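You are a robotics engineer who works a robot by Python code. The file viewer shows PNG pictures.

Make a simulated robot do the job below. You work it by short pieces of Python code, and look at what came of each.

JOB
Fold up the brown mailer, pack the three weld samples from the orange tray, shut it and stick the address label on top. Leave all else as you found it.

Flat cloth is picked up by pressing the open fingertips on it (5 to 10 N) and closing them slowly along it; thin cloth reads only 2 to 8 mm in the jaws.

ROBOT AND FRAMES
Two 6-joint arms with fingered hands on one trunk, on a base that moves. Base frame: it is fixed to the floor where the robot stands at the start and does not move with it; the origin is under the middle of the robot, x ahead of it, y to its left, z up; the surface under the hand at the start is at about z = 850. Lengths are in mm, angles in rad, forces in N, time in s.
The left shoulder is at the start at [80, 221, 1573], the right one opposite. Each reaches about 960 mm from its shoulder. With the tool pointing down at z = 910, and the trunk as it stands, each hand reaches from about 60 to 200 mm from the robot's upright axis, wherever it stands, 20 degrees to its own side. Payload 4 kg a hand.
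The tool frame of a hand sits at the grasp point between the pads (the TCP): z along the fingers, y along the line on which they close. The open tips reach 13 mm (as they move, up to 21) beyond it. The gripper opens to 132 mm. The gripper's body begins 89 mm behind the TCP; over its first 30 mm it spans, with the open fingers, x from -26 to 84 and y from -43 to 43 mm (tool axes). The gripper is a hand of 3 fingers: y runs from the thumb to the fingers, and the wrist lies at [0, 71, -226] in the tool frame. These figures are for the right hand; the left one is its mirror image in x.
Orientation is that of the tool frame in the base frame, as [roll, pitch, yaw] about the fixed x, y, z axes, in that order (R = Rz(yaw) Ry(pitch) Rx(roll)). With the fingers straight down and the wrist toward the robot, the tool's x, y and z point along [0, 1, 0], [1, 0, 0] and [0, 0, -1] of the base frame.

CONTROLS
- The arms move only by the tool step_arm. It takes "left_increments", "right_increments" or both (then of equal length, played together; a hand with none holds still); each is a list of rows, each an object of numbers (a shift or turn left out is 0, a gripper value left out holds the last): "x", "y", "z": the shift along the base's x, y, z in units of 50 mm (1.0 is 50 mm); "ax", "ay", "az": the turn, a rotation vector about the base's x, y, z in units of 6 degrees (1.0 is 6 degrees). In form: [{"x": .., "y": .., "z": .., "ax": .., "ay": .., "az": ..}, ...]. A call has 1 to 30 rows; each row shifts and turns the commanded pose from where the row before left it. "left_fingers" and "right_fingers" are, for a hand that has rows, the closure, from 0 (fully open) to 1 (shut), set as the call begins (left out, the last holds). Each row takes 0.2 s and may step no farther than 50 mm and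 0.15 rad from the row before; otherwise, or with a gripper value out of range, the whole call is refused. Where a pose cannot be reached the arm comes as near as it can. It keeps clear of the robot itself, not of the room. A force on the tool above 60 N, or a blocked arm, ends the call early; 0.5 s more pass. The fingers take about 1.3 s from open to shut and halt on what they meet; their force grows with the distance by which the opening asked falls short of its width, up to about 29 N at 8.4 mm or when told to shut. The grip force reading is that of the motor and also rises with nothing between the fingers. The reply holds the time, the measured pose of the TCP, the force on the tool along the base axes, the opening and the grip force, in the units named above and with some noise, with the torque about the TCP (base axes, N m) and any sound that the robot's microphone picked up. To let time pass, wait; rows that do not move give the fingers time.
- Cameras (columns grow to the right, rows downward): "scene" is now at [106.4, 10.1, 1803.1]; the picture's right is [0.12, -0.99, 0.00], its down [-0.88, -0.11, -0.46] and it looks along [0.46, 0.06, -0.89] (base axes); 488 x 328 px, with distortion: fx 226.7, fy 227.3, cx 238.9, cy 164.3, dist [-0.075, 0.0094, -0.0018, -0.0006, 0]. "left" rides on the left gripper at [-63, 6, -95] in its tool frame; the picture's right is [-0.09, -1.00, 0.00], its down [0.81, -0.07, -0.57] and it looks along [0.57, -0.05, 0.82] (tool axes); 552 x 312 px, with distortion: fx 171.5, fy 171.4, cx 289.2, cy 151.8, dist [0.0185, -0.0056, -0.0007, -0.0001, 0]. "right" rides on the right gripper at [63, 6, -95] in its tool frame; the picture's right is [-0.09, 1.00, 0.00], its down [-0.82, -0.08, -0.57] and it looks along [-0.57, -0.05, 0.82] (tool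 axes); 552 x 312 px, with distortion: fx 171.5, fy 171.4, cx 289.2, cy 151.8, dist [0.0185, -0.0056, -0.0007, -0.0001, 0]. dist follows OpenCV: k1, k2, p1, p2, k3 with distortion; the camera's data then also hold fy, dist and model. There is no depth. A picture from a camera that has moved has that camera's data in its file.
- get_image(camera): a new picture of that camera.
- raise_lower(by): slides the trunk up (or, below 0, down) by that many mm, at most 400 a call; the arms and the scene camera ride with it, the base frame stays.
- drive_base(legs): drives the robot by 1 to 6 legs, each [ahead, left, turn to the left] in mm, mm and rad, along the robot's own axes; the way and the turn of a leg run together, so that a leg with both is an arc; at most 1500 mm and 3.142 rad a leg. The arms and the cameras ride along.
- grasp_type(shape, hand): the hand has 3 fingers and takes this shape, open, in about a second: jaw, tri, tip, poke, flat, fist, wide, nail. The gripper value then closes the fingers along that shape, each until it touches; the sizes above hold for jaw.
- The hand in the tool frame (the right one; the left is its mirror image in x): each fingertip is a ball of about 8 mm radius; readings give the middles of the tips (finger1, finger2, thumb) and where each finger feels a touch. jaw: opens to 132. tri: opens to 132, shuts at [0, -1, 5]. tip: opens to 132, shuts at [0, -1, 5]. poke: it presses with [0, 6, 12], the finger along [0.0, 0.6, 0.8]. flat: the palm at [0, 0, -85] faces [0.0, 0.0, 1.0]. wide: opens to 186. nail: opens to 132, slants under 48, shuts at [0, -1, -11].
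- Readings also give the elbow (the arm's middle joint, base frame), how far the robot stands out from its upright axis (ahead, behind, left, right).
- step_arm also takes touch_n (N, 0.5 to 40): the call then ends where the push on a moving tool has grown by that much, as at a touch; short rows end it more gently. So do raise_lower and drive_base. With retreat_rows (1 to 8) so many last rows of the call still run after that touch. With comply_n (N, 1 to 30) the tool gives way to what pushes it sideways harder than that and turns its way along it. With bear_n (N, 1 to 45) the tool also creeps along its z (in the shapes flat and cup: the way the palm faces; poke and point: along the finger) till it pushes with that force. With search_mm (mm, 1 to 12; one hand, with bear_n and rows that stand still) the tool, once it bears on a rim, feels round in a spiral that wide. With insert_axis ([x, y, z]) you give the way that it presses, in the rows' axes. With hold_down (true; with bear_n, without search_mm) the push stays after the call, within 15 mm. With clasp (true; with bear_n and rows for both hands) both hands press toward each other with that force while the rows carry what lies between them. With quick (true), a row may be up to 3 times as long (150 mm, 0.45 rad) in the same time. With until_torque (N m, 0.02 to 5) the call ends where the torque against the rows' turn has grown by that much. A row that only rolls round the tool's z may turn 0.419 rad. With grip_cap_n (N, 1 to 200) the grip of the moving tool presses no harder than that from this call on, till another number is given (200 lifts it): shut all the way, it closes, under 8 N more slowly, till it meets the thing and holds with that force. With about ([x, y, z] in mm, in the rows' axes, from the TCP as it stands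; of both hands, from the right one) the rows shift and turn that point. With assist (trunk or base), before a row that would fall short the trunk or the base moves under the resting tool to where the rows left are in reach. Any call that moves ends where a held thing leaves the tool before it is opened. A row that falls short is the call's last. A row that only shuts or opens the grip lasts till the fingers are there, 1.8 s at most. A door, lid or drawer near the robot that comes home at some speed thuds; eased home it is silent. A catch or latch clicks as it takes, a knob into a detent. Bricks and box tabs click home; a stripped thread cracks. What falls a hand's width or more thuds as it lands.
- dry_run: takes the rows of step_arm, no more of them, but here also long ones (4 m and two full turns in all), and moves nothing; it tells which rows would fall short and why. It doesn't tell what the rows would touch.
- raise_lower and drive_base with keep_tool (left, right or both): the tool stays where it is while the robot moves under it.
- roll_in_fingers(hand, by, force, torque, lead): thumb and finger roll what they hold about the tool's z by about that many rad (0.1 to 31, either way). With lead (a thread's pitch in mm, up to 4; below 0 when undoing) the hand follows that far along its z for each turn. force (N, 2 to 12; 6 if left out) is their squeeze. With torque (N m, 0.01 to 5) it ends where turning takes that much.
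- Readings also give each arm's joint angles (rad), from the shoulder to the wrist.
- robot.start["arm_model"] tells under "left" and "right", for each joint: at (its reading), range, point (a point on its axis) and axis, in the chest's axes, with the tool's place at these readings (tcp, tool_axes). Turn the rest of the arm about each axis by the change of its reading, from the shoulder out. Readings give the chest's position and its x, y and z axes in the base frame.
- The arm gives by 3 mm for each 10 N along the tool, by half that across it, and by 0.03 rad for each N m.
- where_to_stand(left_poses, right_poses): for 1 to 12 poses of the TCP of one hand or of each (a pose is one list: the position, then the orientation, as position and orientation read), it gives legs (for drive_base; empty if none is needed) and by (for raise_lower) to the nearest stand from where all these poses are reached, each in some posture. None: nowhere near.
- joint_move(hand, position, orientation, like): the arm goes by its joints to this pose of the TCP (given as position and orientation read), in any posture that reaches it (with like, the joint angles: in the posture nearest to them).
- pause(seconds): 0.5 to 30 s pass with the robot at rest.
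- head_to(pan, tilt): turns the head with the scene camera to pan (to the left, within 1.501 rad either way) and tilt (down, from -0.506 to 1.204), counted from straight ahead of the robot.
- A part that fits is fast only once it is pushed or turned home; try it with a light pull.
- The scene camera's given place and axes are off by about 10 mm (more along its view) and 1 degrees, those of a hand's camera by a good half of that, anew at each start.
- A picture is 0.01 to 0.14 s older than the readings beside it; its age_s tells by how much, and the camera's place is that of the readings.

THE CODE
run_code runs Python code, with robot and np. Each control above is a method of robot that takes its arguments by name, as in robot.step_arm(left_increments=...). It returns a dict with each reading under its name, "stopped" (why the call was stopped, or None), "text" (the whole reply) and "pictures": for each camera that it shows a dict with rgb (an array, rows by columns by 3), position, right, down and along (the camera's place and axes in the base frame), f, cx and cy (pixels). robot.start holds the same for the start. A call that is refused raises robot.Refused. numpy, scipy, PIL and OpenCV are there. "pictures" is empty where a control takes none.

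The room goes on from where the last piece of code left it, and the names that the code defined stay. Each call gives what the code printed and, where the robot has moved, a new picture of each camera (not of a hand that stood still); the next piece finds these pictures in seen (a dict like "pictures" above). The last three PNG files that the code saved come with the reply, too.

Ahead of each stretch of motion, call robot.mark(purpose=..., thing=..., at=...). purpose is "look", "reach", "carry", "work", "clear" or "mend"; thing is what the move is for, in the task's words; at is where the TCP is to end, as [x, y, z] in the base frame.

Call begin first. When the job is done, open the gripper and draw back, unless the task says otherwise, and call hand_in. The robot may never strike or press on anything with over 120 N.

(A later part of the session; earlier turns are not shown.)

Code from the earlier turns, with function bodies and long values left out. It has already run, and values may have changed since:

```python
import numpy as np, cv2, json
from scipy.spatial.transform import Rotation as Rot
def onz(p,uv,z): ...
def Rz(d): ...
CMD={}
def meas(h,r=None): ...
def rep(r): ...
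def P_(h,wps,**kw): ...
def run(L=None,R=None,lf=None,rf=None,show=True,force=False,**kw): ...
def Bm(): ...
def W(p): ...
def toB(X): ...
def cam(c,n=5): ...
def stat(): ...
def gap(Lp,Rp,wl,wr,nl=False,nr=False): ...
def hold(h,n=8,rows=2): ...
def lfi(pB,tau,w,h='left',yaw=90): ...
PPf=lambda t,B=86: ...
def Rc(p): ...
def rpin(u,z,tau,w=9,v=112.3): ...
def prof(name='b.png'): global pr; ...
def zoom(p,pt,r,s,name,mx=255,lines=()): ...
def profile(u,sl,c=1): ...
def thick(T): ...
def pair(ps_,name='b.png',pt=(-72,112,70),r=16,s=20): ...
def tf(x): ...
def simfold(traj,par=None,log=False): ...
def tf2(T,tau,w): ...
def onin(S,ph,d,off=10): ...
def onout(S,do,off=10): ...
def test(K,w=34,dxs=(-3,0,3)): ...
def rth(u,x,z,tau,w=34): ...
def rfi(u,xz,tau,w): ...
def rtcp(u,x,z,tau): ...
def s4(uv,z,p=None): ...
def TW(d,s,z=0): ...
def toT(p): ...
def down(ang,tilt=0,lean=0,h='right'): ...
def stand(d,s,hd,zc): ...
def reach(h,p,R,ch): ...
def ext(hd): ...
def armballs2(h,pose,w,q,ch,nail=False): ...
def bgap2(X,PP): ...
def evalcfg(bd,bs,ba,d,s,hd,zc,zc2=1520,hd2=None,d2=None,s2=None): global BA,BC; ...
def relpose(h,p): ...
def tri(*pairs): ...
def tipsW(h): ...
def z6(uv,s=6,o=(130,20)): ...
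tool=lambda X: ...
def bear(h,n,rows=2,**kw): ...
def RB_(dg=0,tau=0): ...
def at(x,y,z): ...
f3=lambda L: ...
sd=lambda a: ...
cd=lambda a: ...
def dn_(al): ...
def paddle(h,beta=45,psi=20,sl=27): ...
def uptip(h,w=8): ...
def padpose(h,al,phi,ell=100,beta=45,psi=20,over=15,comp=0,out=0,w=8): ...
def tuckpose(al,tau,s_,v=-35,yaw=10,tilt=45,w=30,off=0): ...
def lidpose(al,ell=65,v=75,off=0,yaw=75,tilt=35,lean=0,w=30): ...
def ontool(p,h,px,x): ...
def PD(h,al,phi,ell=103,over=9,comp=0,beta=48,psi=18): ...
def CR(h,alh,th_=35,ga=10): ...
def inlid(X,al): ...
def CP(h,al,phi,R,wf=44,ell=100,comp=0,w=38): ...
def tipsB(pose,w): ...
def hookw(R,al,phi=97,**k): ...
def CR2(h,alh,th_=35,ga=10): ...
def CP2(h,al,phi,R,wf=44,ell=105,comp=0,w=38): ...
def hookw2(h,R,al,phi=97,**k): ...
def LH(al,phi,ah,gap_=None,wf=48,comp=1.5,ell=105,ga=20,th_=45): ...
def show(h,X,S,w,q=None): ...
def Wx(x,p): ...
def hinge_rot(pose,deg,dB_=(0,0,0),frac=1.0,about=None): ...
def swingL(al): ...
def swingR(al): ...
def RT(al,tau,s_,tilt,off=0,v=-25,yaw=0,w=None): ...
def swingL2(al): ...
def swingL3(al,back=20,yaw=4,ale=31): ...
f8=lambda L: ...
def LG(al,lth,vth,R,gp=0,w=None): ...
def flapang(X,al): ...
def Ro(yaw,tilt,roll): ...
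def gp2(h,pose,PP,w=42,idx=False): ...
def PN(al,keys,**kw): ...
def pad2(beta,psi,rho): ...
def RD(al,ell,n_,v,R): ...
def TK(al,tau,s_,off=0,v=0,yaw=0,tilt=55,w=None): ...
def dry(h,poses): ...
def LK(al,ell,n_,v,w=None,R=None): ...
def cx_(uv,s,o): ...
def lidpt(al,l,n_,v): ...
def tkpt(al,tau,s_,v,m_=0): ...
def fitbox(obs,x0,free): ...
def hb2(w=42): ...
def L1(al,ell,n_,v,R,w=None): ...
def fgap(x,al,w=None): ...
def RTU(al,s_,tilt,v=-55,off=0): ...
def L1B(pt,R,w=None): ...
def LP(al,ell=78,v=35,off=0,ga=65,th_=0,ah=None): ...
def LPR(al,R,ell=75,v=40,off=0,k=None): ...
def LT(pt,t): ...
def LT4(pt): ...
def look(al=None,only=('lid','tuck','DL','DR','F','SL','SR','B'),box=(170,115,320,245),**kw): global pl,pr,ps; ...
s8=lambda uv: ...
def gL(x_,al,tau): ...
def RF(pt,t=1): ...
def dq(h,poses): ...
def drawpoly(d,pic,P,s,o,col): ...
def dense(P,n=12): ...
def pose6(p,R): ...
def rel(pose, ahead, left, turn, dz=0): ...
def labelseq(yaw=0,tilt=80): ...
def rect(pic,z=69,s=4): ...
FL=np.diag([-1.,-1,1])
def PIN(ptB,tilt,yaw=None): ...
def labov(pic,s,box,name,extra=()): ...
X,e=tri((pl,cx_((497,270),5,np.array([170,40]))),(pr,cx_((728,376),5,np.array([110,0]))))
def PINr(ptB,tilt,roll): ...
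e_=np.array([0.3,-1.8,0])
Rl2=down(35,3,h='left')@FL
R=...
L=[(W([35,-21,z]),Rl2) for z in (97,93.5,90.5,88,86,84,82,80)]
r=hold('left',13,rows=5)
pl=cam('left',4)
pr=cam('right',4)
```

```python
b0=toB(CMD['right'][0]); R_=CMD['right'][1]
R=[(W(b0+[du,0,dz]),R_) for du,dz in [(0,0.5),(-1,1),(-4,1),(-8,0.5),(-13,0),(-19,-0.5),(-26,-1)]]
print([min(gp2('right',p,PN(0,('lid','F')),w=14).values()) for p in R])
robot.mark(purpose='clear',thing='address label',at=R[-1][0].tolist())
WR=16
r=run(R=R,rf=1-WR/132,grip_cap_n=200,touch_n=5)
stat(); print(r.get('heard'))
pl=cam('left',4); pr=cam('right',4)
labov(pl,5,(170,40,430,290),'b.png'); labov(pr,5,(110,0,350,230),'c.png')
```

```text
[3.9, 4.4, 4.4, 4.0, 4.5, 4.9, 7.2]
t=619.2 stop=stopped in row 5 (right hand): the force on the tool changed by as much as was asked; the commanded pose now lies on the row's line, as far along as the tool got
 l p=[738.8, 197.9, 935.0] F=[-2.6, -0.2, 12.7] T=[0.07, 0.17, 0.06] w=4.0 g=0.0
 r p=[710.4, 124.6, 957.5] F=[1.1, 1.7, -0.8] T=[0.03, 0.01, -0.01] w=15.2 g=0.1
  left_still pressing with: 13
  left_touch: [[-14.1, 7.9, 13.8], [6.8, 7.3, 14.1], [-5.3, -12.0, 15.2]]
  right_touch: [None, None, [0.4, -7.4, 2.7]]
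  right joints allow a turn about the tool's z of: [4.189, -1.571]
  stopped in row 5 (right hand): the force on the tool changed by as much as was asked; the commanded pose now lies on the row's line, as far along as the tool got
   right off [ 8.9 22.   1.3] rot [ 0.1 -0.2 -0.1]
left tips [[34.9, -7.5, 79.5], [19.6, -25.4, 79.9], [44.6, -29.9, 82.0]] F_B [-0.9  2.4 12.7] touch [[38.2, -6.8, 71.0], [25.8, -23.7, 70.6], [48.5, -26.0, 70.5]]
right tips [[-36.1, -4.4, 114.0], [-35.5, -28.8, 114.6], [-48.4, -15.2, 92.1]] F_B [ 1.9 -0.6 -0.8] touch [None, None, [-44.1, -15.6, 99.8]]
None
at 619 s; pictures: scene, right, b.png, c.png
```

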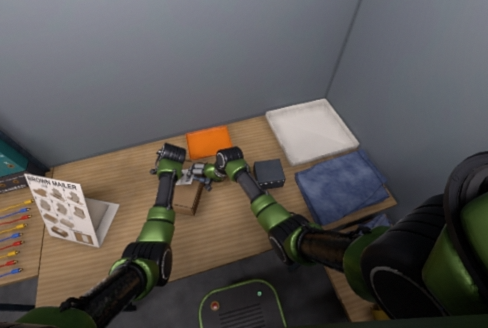

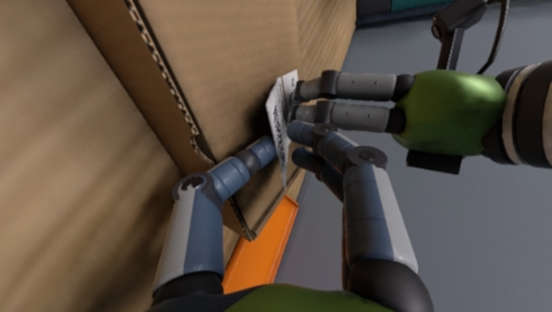

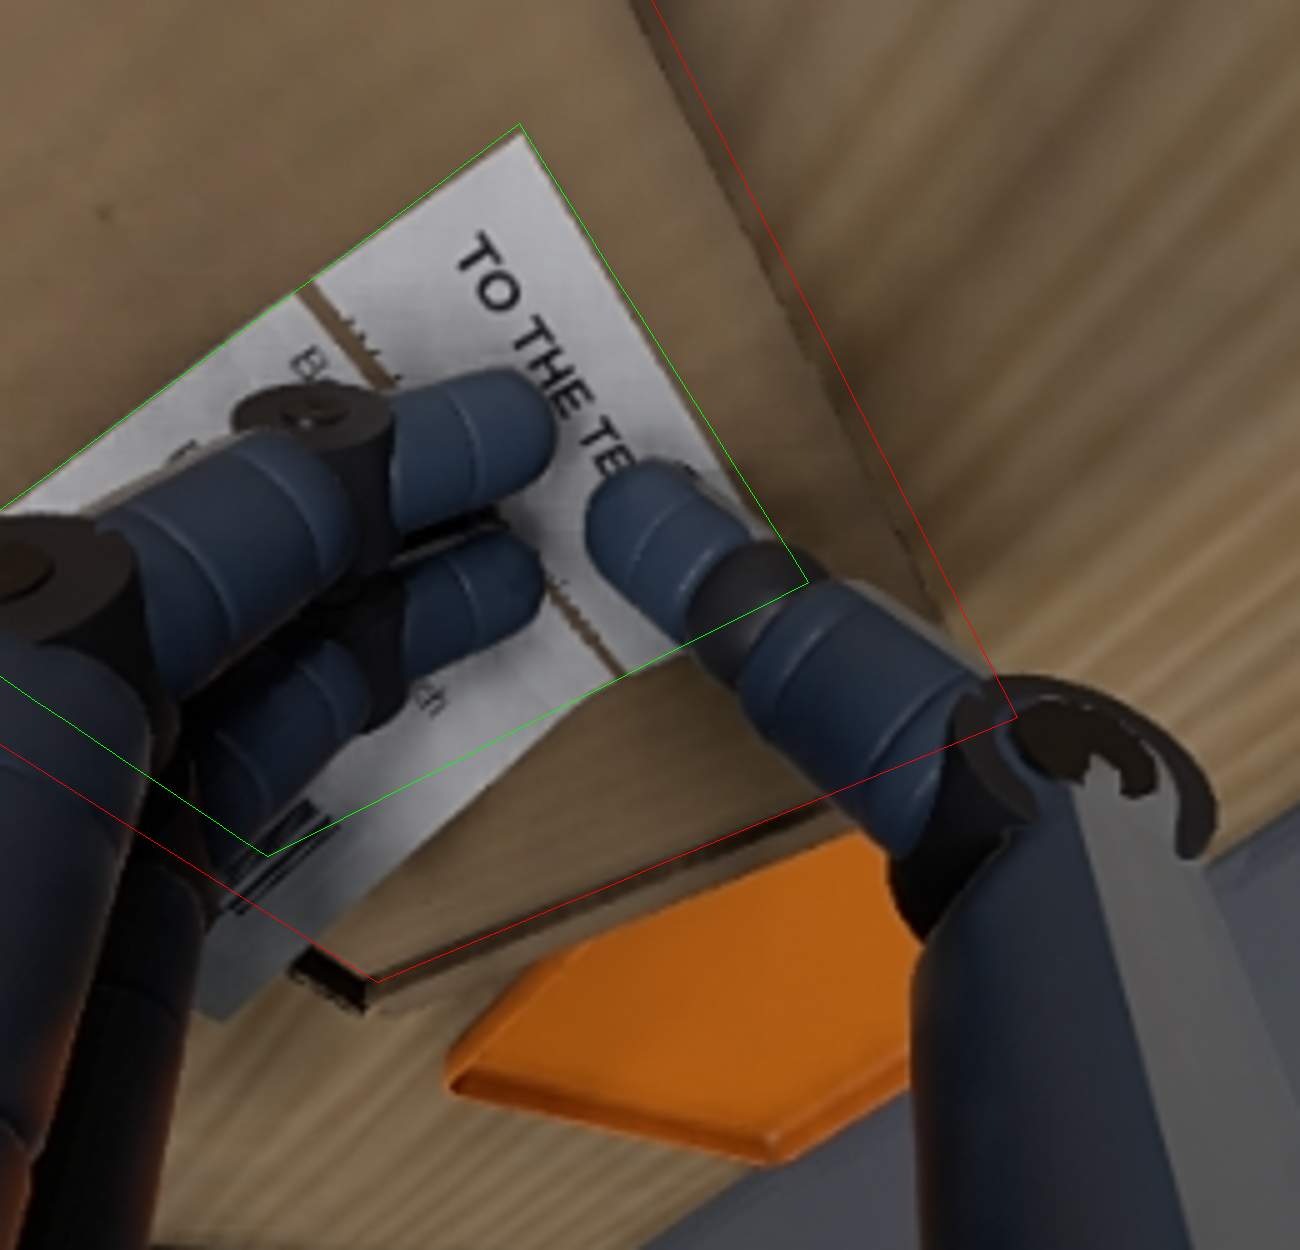

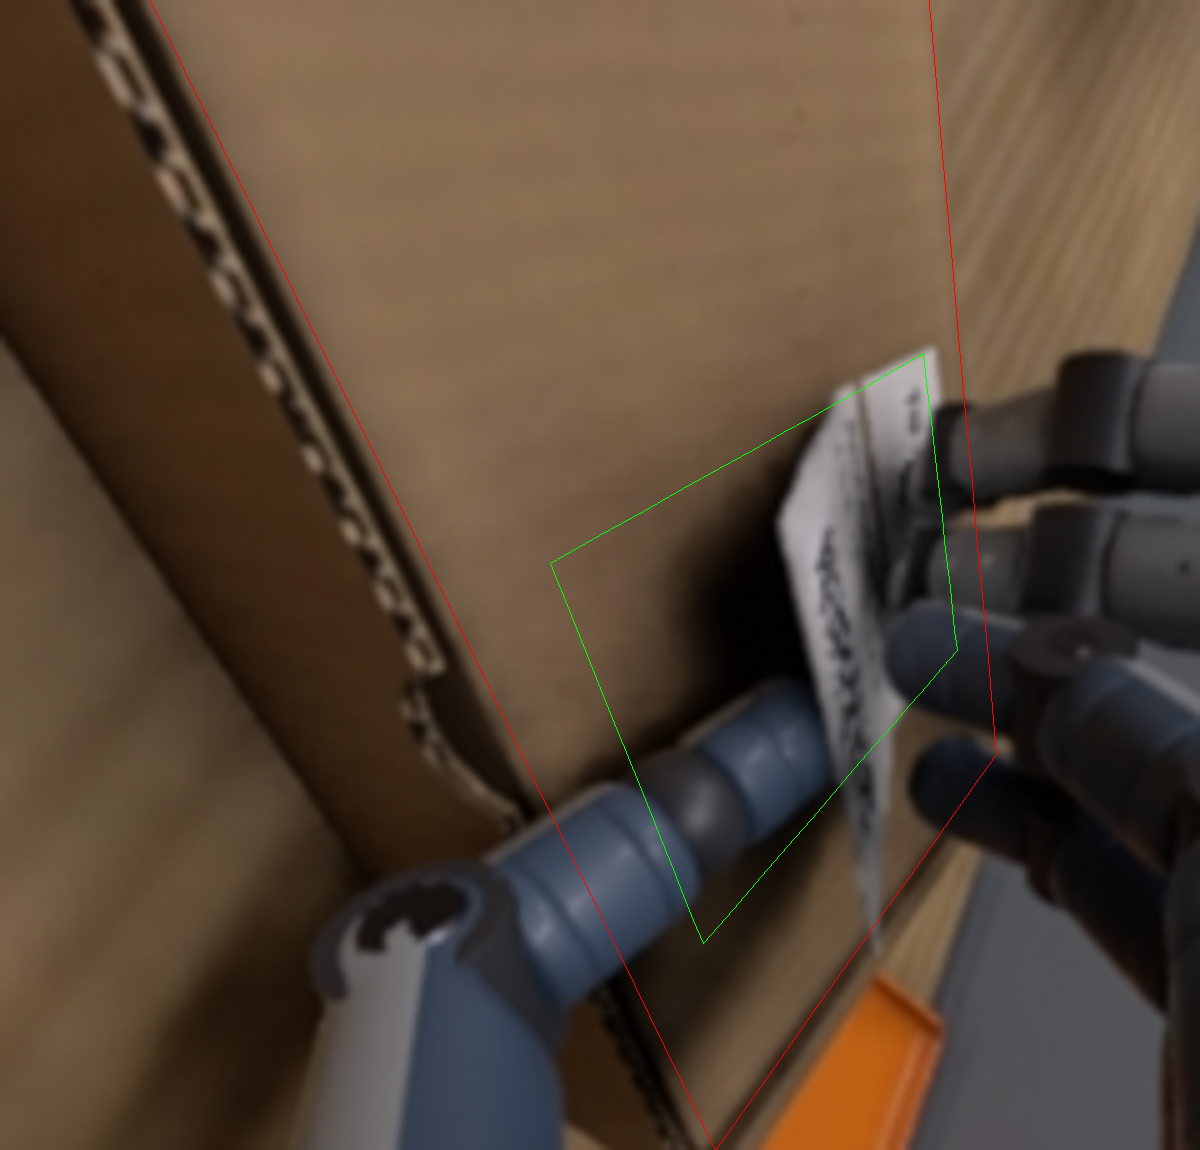

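```python
r=hold('left',20,rows=3); rep(r)
p0,R0_=meas('right'); cpt=W([-44.1,-15.6,99.8]); ax_=Bm()@np.array([cd(25),0,-sd(25)])
def aboutc(p,R_,c,rv,sh):
    Q=Rot.from_rotvec(rv).as_matrix(); return (c+Q@(p-c)+Bm()@np.array(sh,float),Q@R_)
R=[aboutc(p0,R0_,cpt,ax_*np.radians(-ro),[du,0,dz]) for du,dz,ro in [(-1,0.3,1.5),(-2,0.6,3.5),(-3,0.9,6),(-4.2,1.2,8.5),(-5.6,1.5,11),(-7.2,1.8,13),(-9,2,14),(-11,2,15),(-14,2,15),(-18,2,15),(-23,2,15),(-28,2,15)]]
print(dq('right',R),gap(None,R,4,16),[min(gp2('right',p,PN(0,('lid','F')),w=16).values()) for p in R])
CMD['right']=(p0,R0_)
robot.mark(purpose='clear',thing='address label',at=R[-1][0].tolist())
r=run(R=R,touch_n=8.5)
stat(); print(r.get('heard'))
pl=cam('left',4); pr=cam('right',4)
labov(pl,5,(170,40,430,290),'b.png'); labov(pr,5,(110,0,350,230),'c.png')
```

```text
t=620.6 stop=None
 l p=[737.3, 199.3, 934.6] F=[-3.2, -2.3, 19.7] T=[0.09, 0.23, 0.03] w=6.3 g=3.8
 r p=[710.1, 124.2, 957.7] F=[0.3, 0.4, 0.4] T=[0.0, -0.01, -0.02] w=15.9 g=0.0
  left_mean force: [-2.96, -1.37, 17.86]
  left_still pressing with: 20
  left_touch: [[-14.2, 7.0, 13.2], [6.8, 7.6, 14.5], [-5.1, -12.6, 13.6]]
  right_mean force: [0.8, 0.12, -0.32]
  right_touch: [None, None, [-0.7, -7.9, 2.5]]
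  left joints allow a turn about the tool's z of: [0.524, -1.571]
every row is in reach [11, 12, 14, 15, 17, 19, 21, 23, 25, 29, 34, 39] [3.4, 3.7, 4.0, 4.4, 5.0, 5.8, 6.5, 6.7, 7.1, 8.2, 10.1, 12.1]
t=623.1 stop=stopped in row 10 (right hand): the force on the tool changed by as much as was asked; the commanded pose now lies on the row's line, as far along as the tool got
 l p=[738.7, 199.3, 932.5] F=[-2.9, 0.8, 20.0] T=[0.01, 0.05, 0.03] w=5.2 g=3.5
 r p=[705.3, 118.6, 958.5] F=[2.3, 1.4, -1.3] T=[0.03, -0.01, 0.01] w=16.3 g=0.0
  left_still pressing with: 20
  left_touch: [[-15.0, 3.0, 10.2], [7.1, 3.8, 10.5], [-4.9, -4.1, 10.8]]
  right_touch: [None, None, [-1.5, -6.9, 2.4]]
  right joints allow a turn about the tool's z of: [4.538, -1.222]
  stopped in row 10 (right hand): the force on the tool changed by as much as was asked; the commanded pose now lies on the row's line, as far along as the tool got
   right off [ 5.2 20.7 -1.1] rot [0.3 0.1 0.2]
left tips [[38.7, -8.9, 80.3], [24.4, -27.7, 79.4], [40.5, -24.9, 81.4]] F_B [-0.1  3.  20. ] touch [[43.8, -8.6, 72.2], [29.6, -25.5, 71.9], [43.2, -21.0, 72.0]]
right tips [[-44.8, 0.7, 112.0], [-41.5, -22.7, 118.2], [-56.9, -16.8, 95.2]] F_B [ 2.  -1.8 -1.3] touch [None, None, [-51.2, -16.2, 101.8]]
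None
at 623 s; pictures: scene, right, b.png, c.png
```

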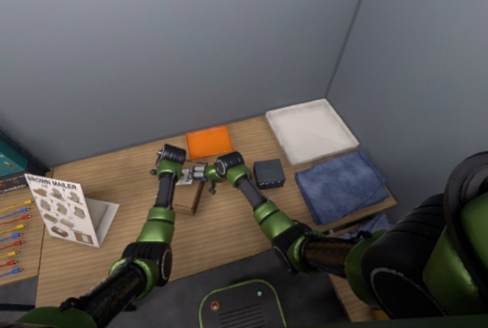

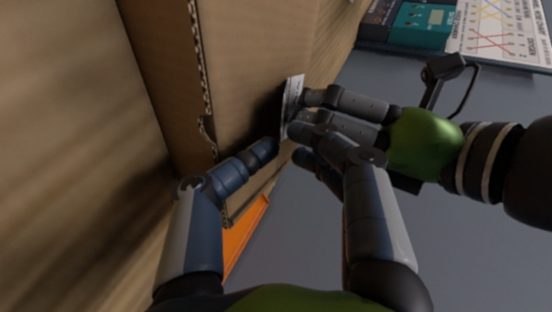

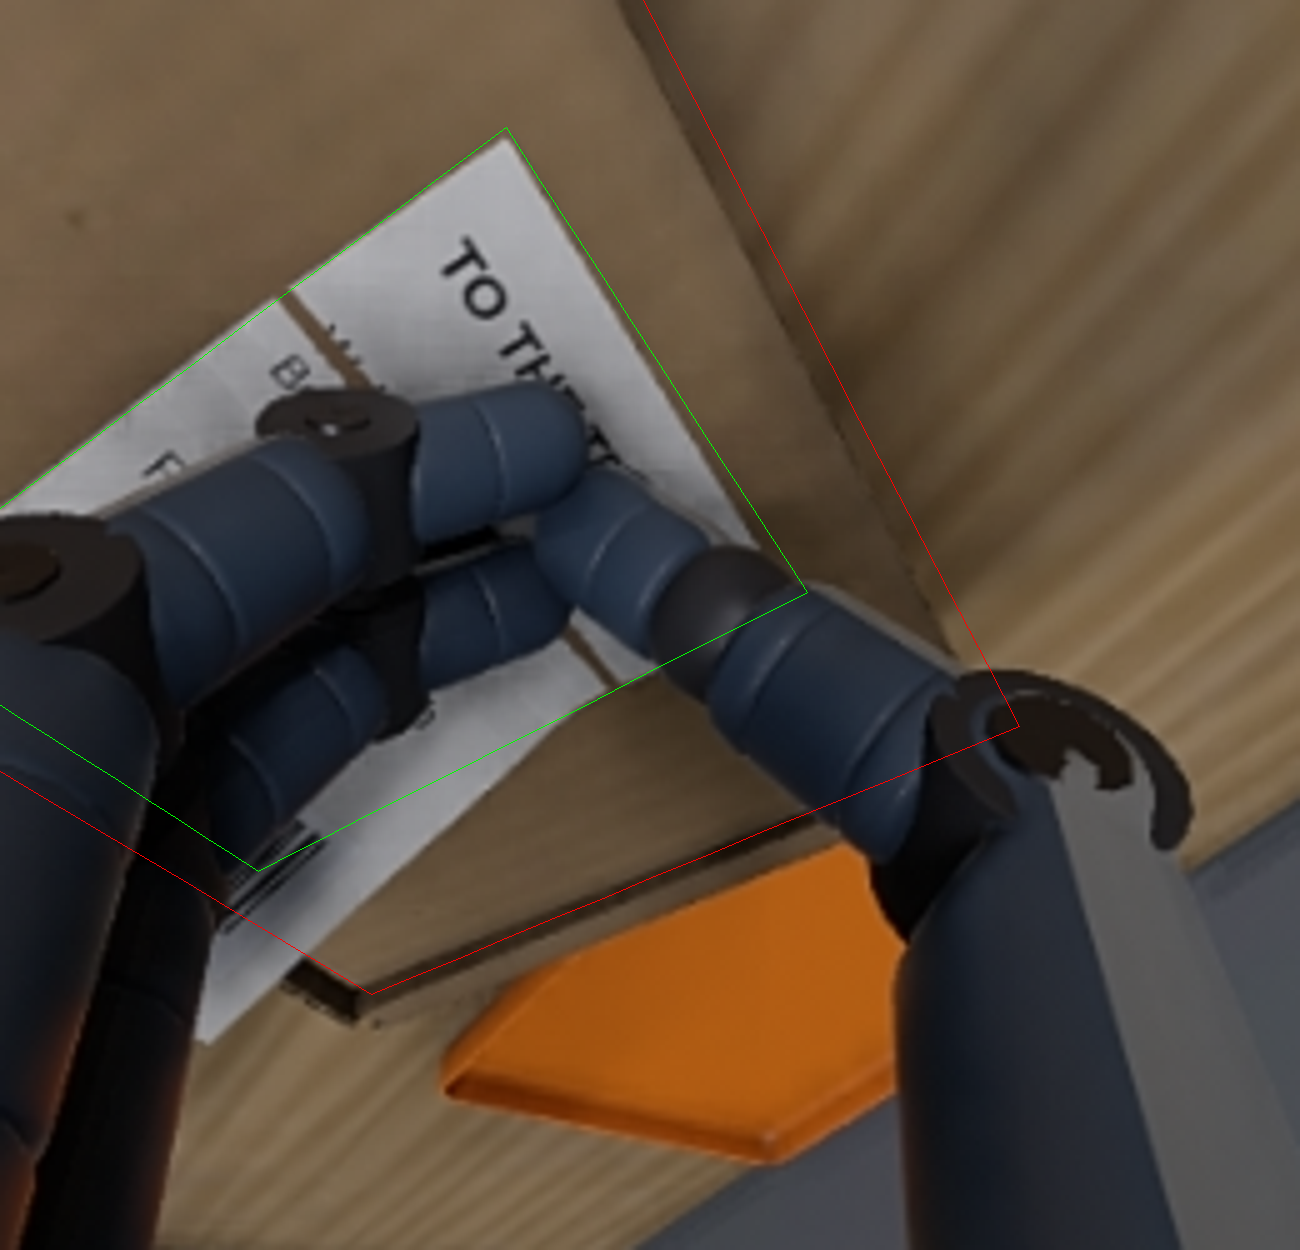

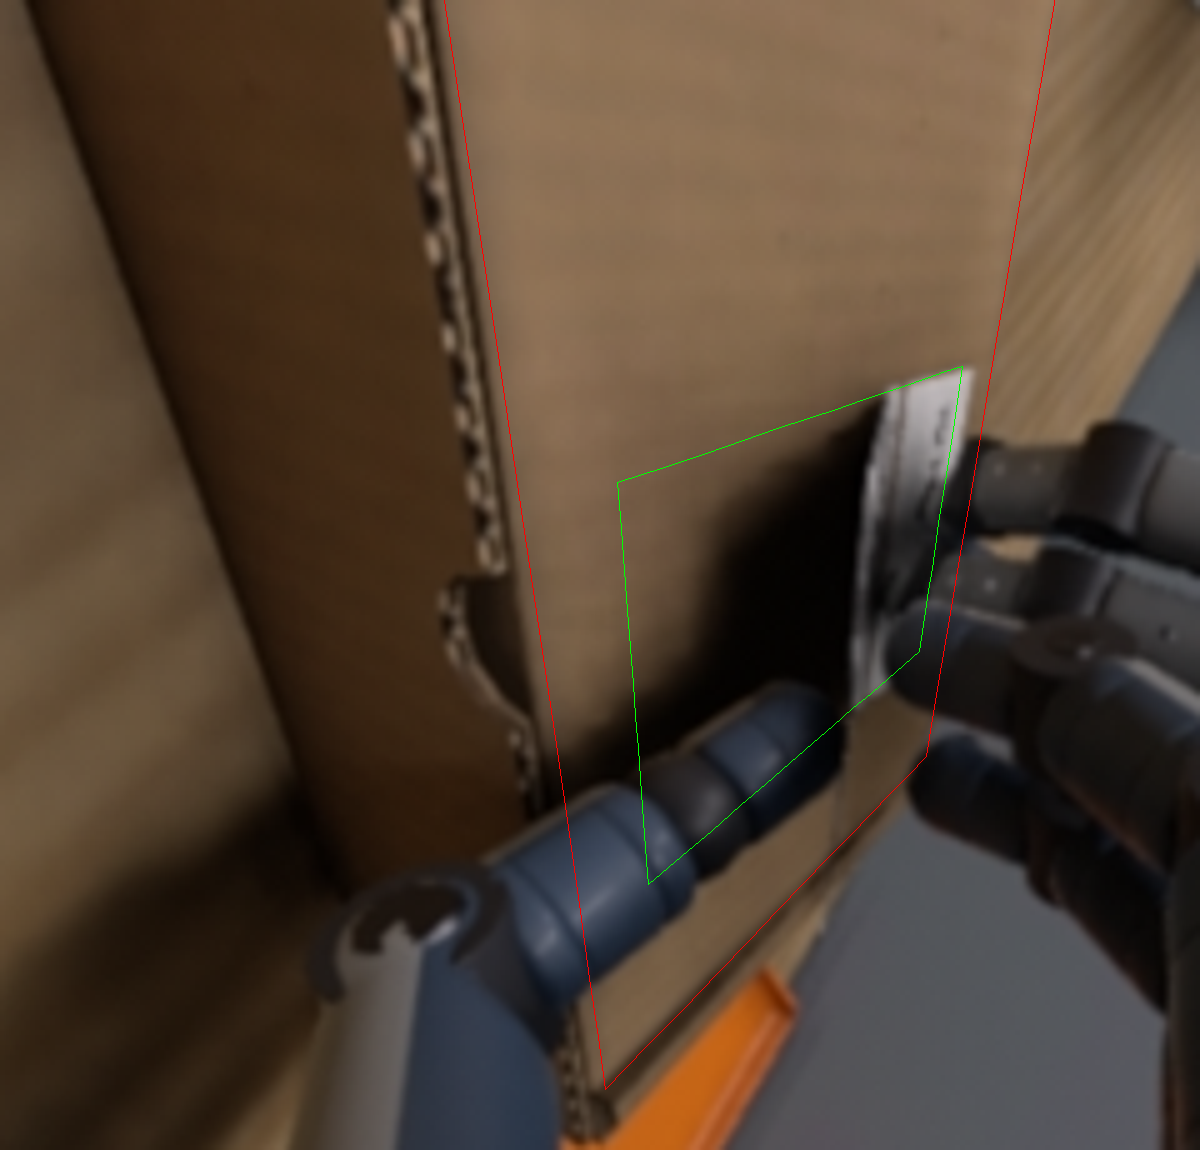

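```python
p0,R0_=meas('right'); b0=toB(p0); CMD['right']=(p0,R0_)
R=[(W(b0+[du,0,dz]),R0_) for du,dz in [(-1.5,0),(-3,0),(-4.2,0),(-5.4,0),(-6.6,0),(-7.8,0),(-9,0),(-10.2,0),(-11.4,0),(-12.6,0),(-14,0),(-16,0),(-19,0),(-23,0),(-28,0)]]
r=run(R=R,touch_n=9.5)
stat(); print(r.get('heard'))
pl=cam('left',4); pr=cam('right',4)
labov(pl,5,(170,40,430,290),'b.png'); labov(pr,5,(110,0,350,230),'c.png')
```

```text
t=627.3 stop=None
 l p=[738.8, 199.3, 932.5] F=[-1.2, 0.3, 18.3] T=[0.06, 0.01, -0.03] w=5.2 g=4.7
 r p=[697.5, 91.6, 961.2] F=[0.4, 0.0, -0.3] T=[0.0, 0.01, 0.02] w=16.1 g=0.1
  left_still pressing with: 20
  left_touch: [[-13.6, 2.5, 9.9], [7.1, 3.4, 11.0], [-4.6, -4.0, 10.3]]
  right joints allow a turn about the tool's z of: [4.538, -1.222]
   right off [ 0.3 -0.2  2.7] rot [-0.   0.1 -0.3]
left tips [[38.7, -9.0, 80.3], [24.4, -27.8, 79.4], [40.5, -25.0, 81.4]] F_B [-0.1  1.2 18.3] touch [[43.4, -10.1, 72.6], [30.0, -25.9, 71.4], [43.0, -21.2, 72.5]]
right tips [[-68.1, -0.0, 120.0], [-65.5, -22.3, 125.5], [-82.6, -17.6, 94.0]] F_B [ 0.1 -0.4 -0.3] touch None
None
at 627 s; pictures: scene, right, b.png, c.png
```

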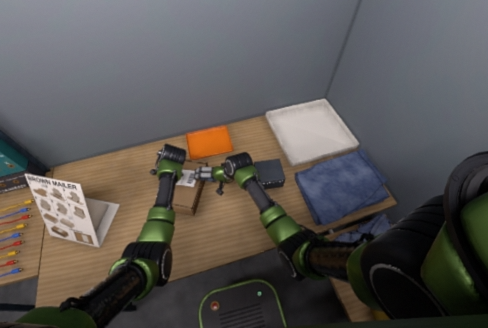

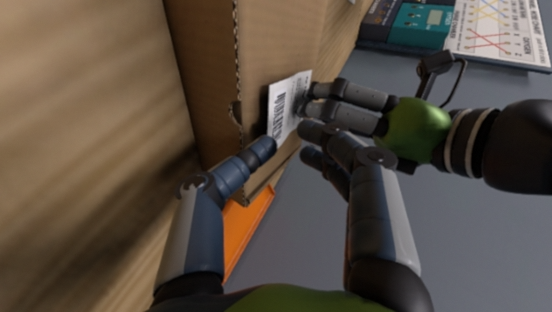

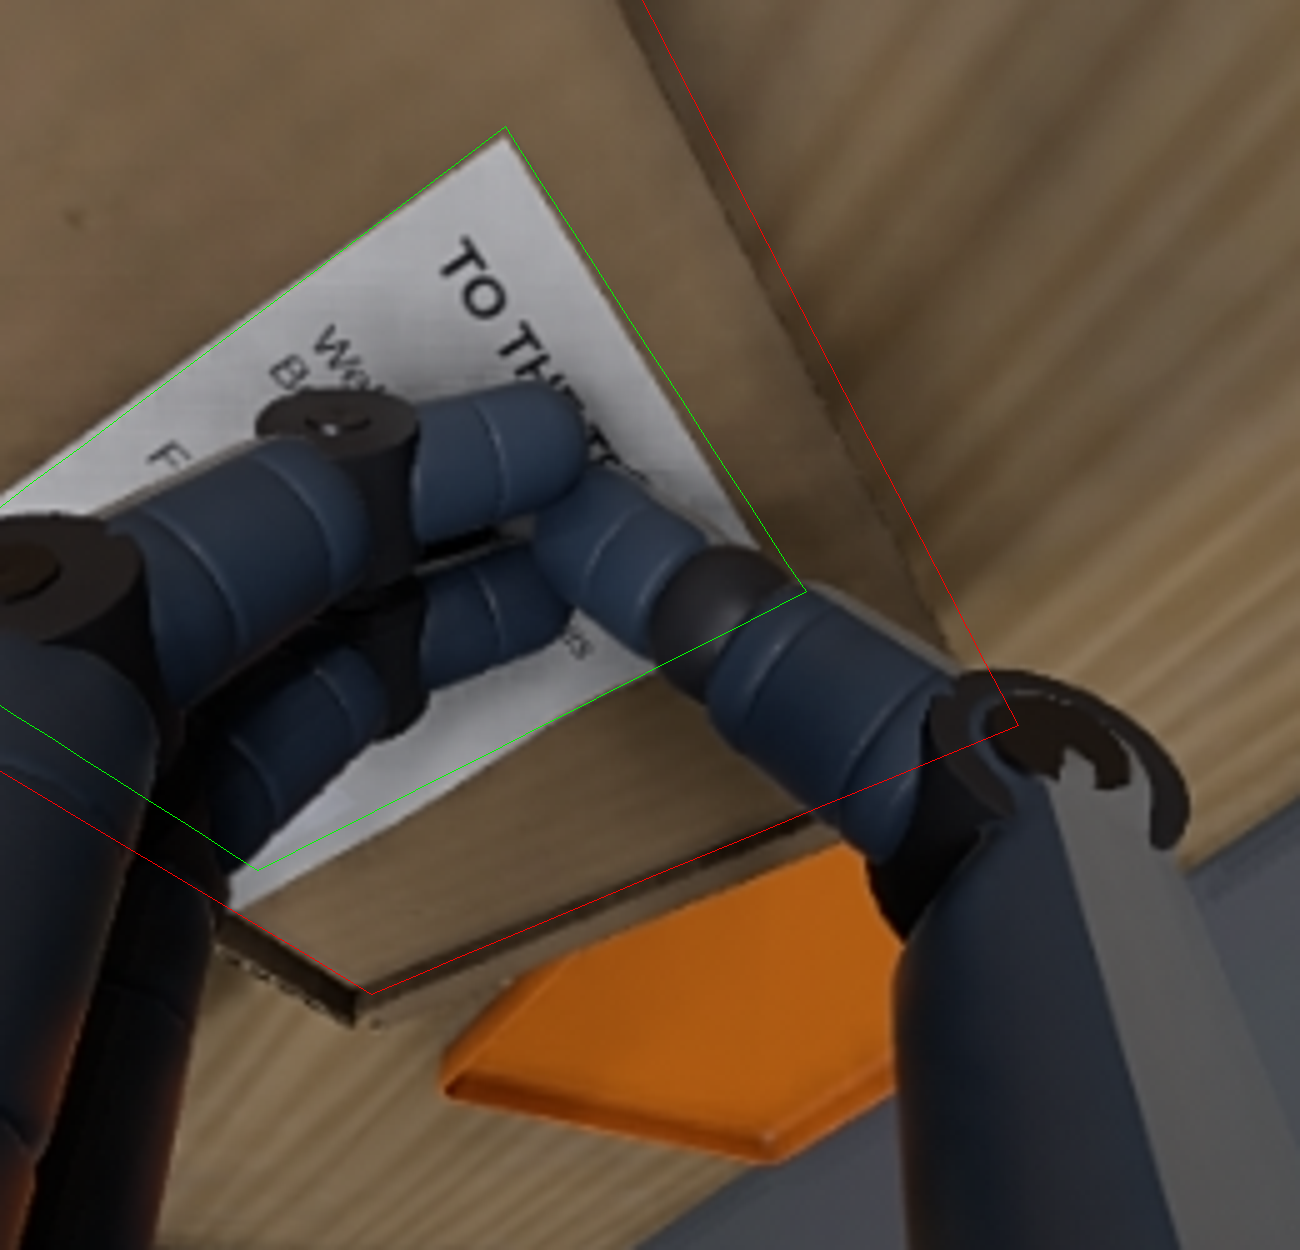

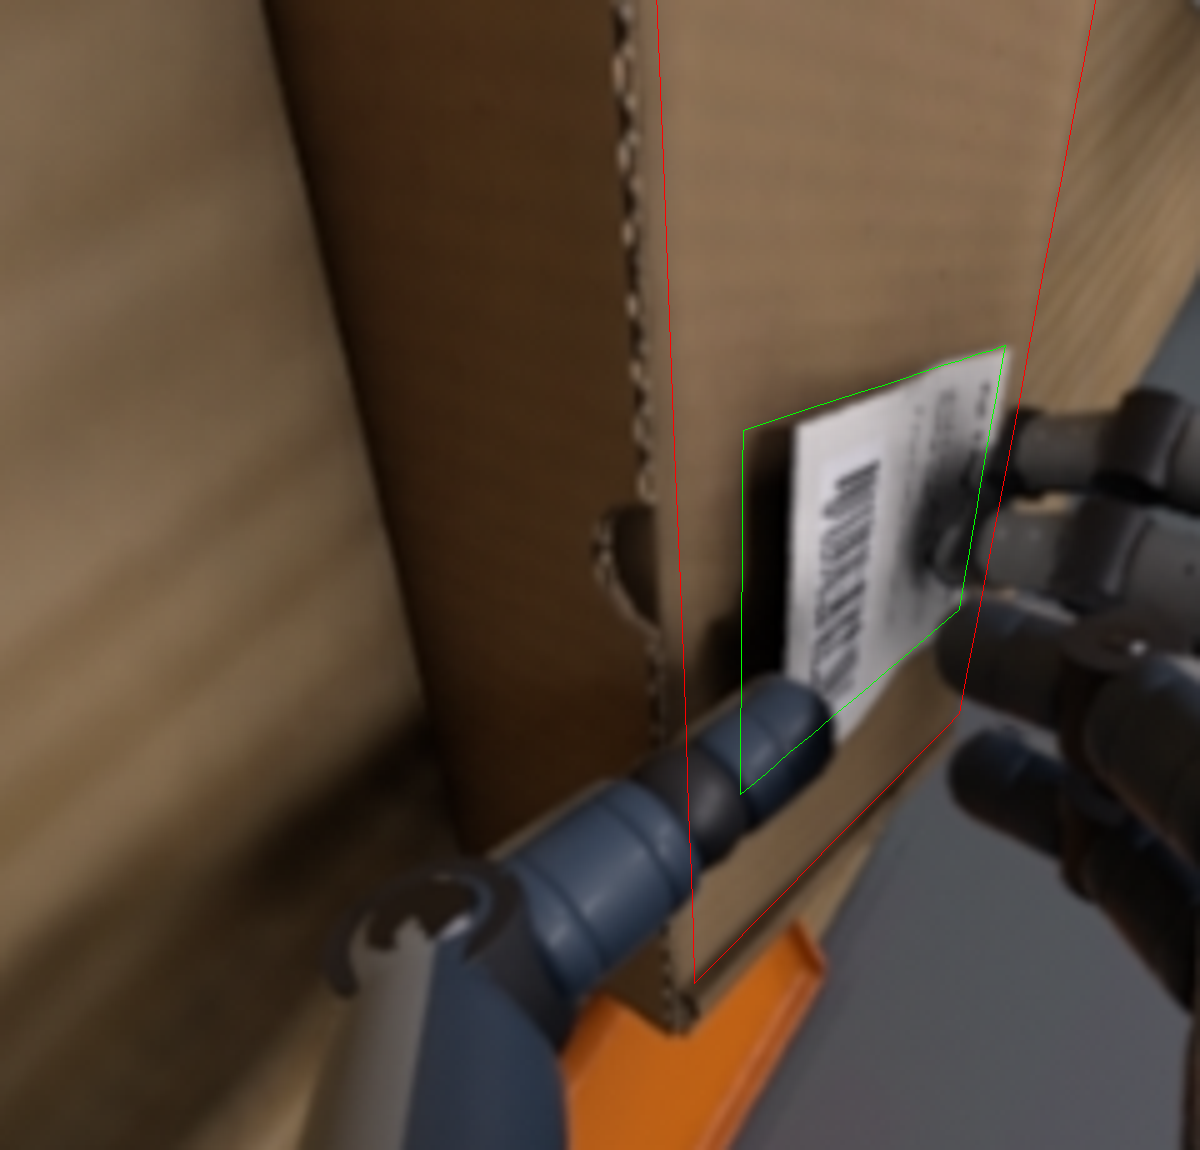

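```python
p0,R0_=CMD['right']; b0=toB(p0)
R=P_('right',[(W(b0+[-35,-3,8]),R0_),(W([-185,-35,165]),down(68,62))],n=6)
print(dq('right',R))
robot.mark(purpose='clear',thing='address label',at=R[-1][0].tolist())
WR=60
r=run(R=R,rf=1-WR/132)
CMD['left']=(meas('left')[0],Rl2); bl=toB(CMD['left'][0]); print(bl)
L=[(W([u,-22.5,bl[2]+1.0-(bl[0]-u)*0.025]),Rl2) for u in (35,31,24,16,8,0,-8,-16,-24,-31,-36,-39,-39)]
print(dq('left',L),gap(L,None,4,60))
robot.mark(purpose='work',thing='address label, rubbed down',at=L[-1][0].tolist())
r=run(L=L,bear_n=12,insert_axis=[0,0,-1])
stat(); print(r.get('heard'))
ps=cam('scene',4); pl=cam('left',4); pr=cam('right',4)
labov(ps,12,(140,140,230,225),'a.png'); labov(pl,5,(170,0,430,250),'b.png'); labov(pr,6,(190,10,390,200),'c.png')
```

```text
every row is in reach
t=629.2 stop=None
 l p=[738.4, 199.0, 932.6] F=[-2.0, 0.0, 19.1] T=[0.08, 0.03, -0.05] w=4.6 g=2.5
 r p=[689.1, -14.6, 1014.8] F=[0.6, -0.2, 0.6] T=[-0.01, -0.02, 0.0] w=59.8 g=0.0
  left_still pressing with: 20
  left_touch: [[-15.5, 2.3, 10.1], [7.1, 2.5, 11.2], [-5.0, -4.7, 12.1]]
  right joints allow a turn about the tool's z of: [4.189, -1.571]
   right off [ 1.8  1.9 -0.1] rot [-0.3  0.1 -0.2]
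[ 36.1 -21.7  82.7]
every row is in reach [109, 106, 101, 95, 90, 85, 80, 74, 69, 64, 61, 59, 59]
t=632.5 stop=None
 l p=[718.6, 127.9, 930.8] F=[0.4, 4.8, 13.0] T=[0.17, -0.06, 0.05] w=4.1 g=1.1
 r p=[689.3, -14.0, 1015.3] F=[0.1, -0.1, 0.5] T=[0.02, 0.0, 0.06] w=59.8 g=0.1
  left_touch: [[-16.8, 3.9, 11.4], [7.2, 3.8, 13.4], [-4.0, -8.7, 13.3]]
  left joints allow a turn about the tool's z of: [0.524, -1.745]
   left off [ 1.1  1.  -0.9] rot [ 0.3 -0.4  0.2]
left tips [[-35.1, -10.9, 77.4], [-49.6, -29.5, 76.7], [-32.0, -28.8, 78.1]] F_B [ 4.7  1.  13. ] touch [[-29.9, -8.1, 69.3], [-44.5, -27.1, 67.3], [-27.7, -26.0, 68.2]]
right tips [[-158.8, -26.9, 196.5], [-161.0, -50.0, 197.1], [-196.9, -35.1, 129.7]] F_B [-0.1 -0.1  0.5] touch None
None
at 632 s; pictures: scene, right, left, a.png, b.png, c.png
```

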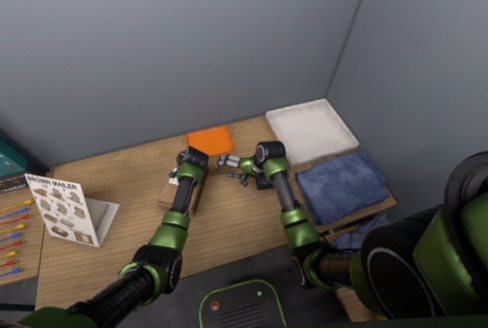

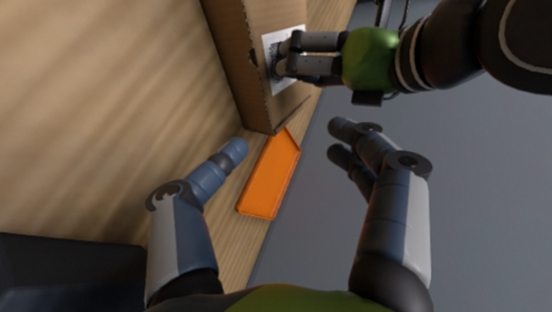

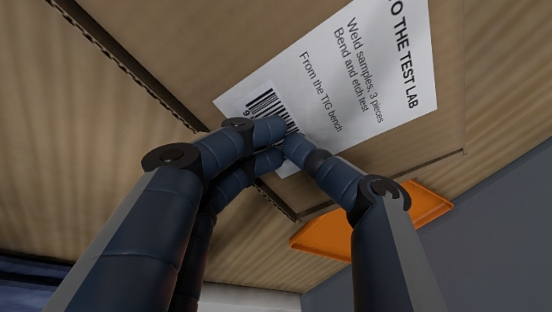

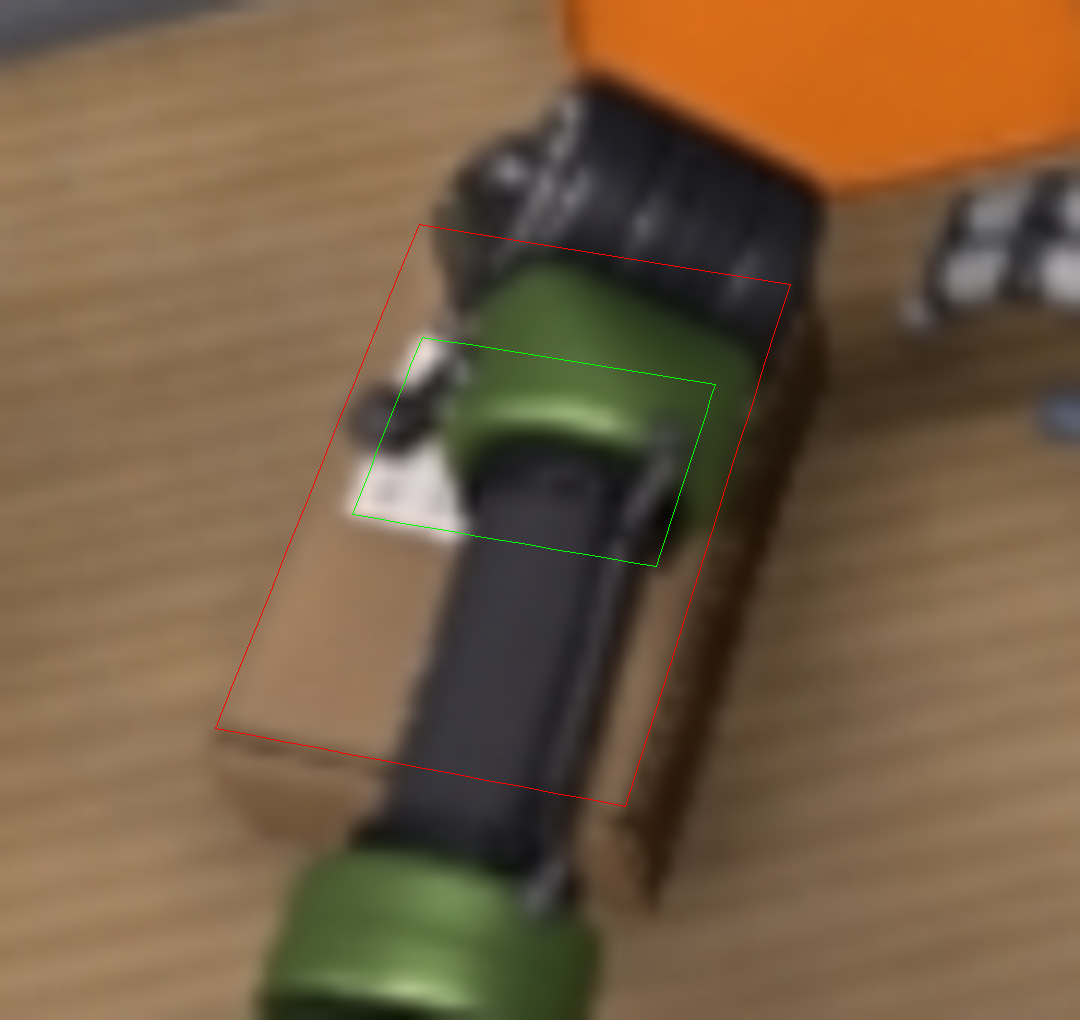

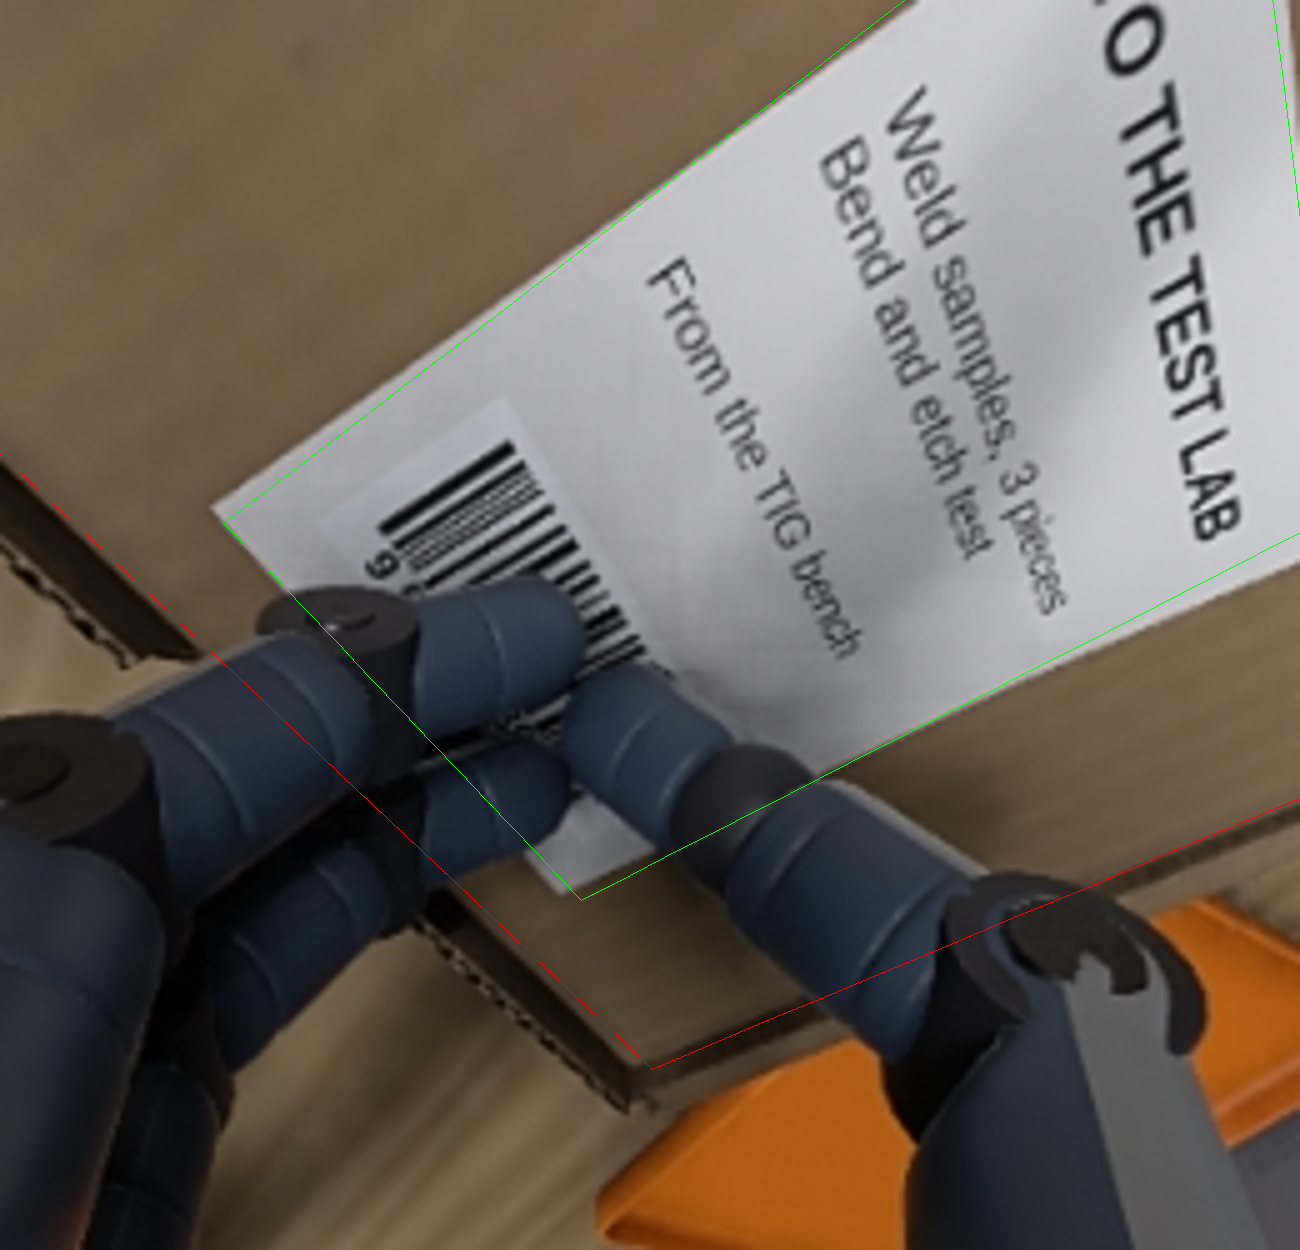

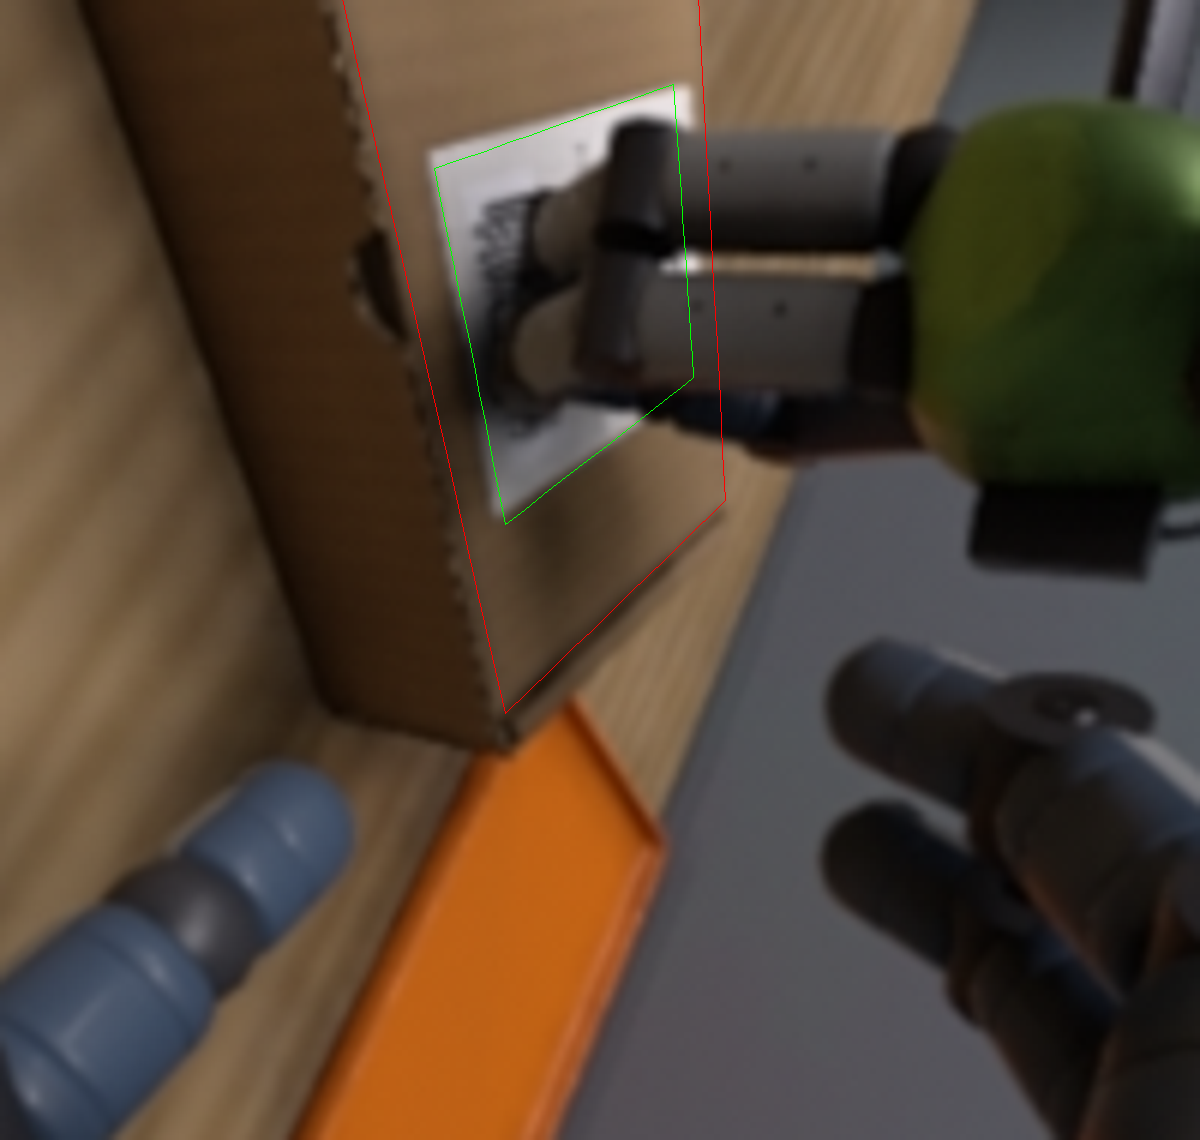

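```python
CMD['left']=(meas('left')[0],Rl2); bl=toB(CMD['left'][0]); print(bl)
zf=lambda u: bl[2]+(u-bl[0])*0.03
pts=[(-40,-15),(-40,-7),(-35,-3),(-24,-3),(-12,-3),(0,-3),(12,-3),(24,-3),(34,-4),(38,-12),(38,-24),(38,-36),(34,-44),(24,-45),(12,-45),(0,-45),(-12,-45),(-24,-45),(-34,-45),(-40,-45),(-40,-45)]
L=[(W([u,v,zf(u)]),Rl2) for u,v in pts]
print(dq('left',L),min(gap(L,None,4,60)))
robot.mark(purpose='work',thing='address label, rubbed down',at=L[-1][0].tolist())
r=run(L=L,bear_n=12,insert_axis=[0,0,-1])
stat(); print(r.get('heard'))
pl=cam('left',4); pr=cam('right',4)
labov(pl,5,(170,0,430,250),'b.png'); labov(pr,6,(190,10,390,200),'c.png')
```

```text
[-37.7 -23.3  80.9]
every row is in reach 50
t=637.4 stop=None
 l p=[738.6, 118.4, 930.8] F=[-0.4, 2.8, 12.3] T=[0.09, -0.02, -0.03] w=4.6 g=5.4
 r p=[689.4, -14.1, 1015.3] F=[-0.1, 0.6, -0.5] T=[-0.01, 0.03, -0.01] w=59.8 g=0.1
  left_touch: [[-16.5, 4.0, 13.5], [7.5, 5.3, 12.6], [-4.6, -10.2, 13.5]]
  left joints allow a turn about the tool's z of: [0.698, -1.222]
   left off [-0.1 -1.   0.1] rot [ 0.3 -0.2  0.2]
left tips [[-38.3, -32.0, 76.9], [-53.9, -50.4, 76.9], [-32.8, -51.7, 79.1]] F_B [ 2.6  1.2 12.3] touch [[-33.3, -30.2, 67.2], [-49.2, -48.3, 68.0], [-29.5, -48.3, 68.0]]
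right tips [[-158.8, -27.0, 196.5], [-161.0, -50.2, 197.1], [-197.0, -35.3, 129.7]] F_B [ 0.5  0.3 -0.5] touch None
None
at 637 s; pictures: scene, left, b.png, c.png
```

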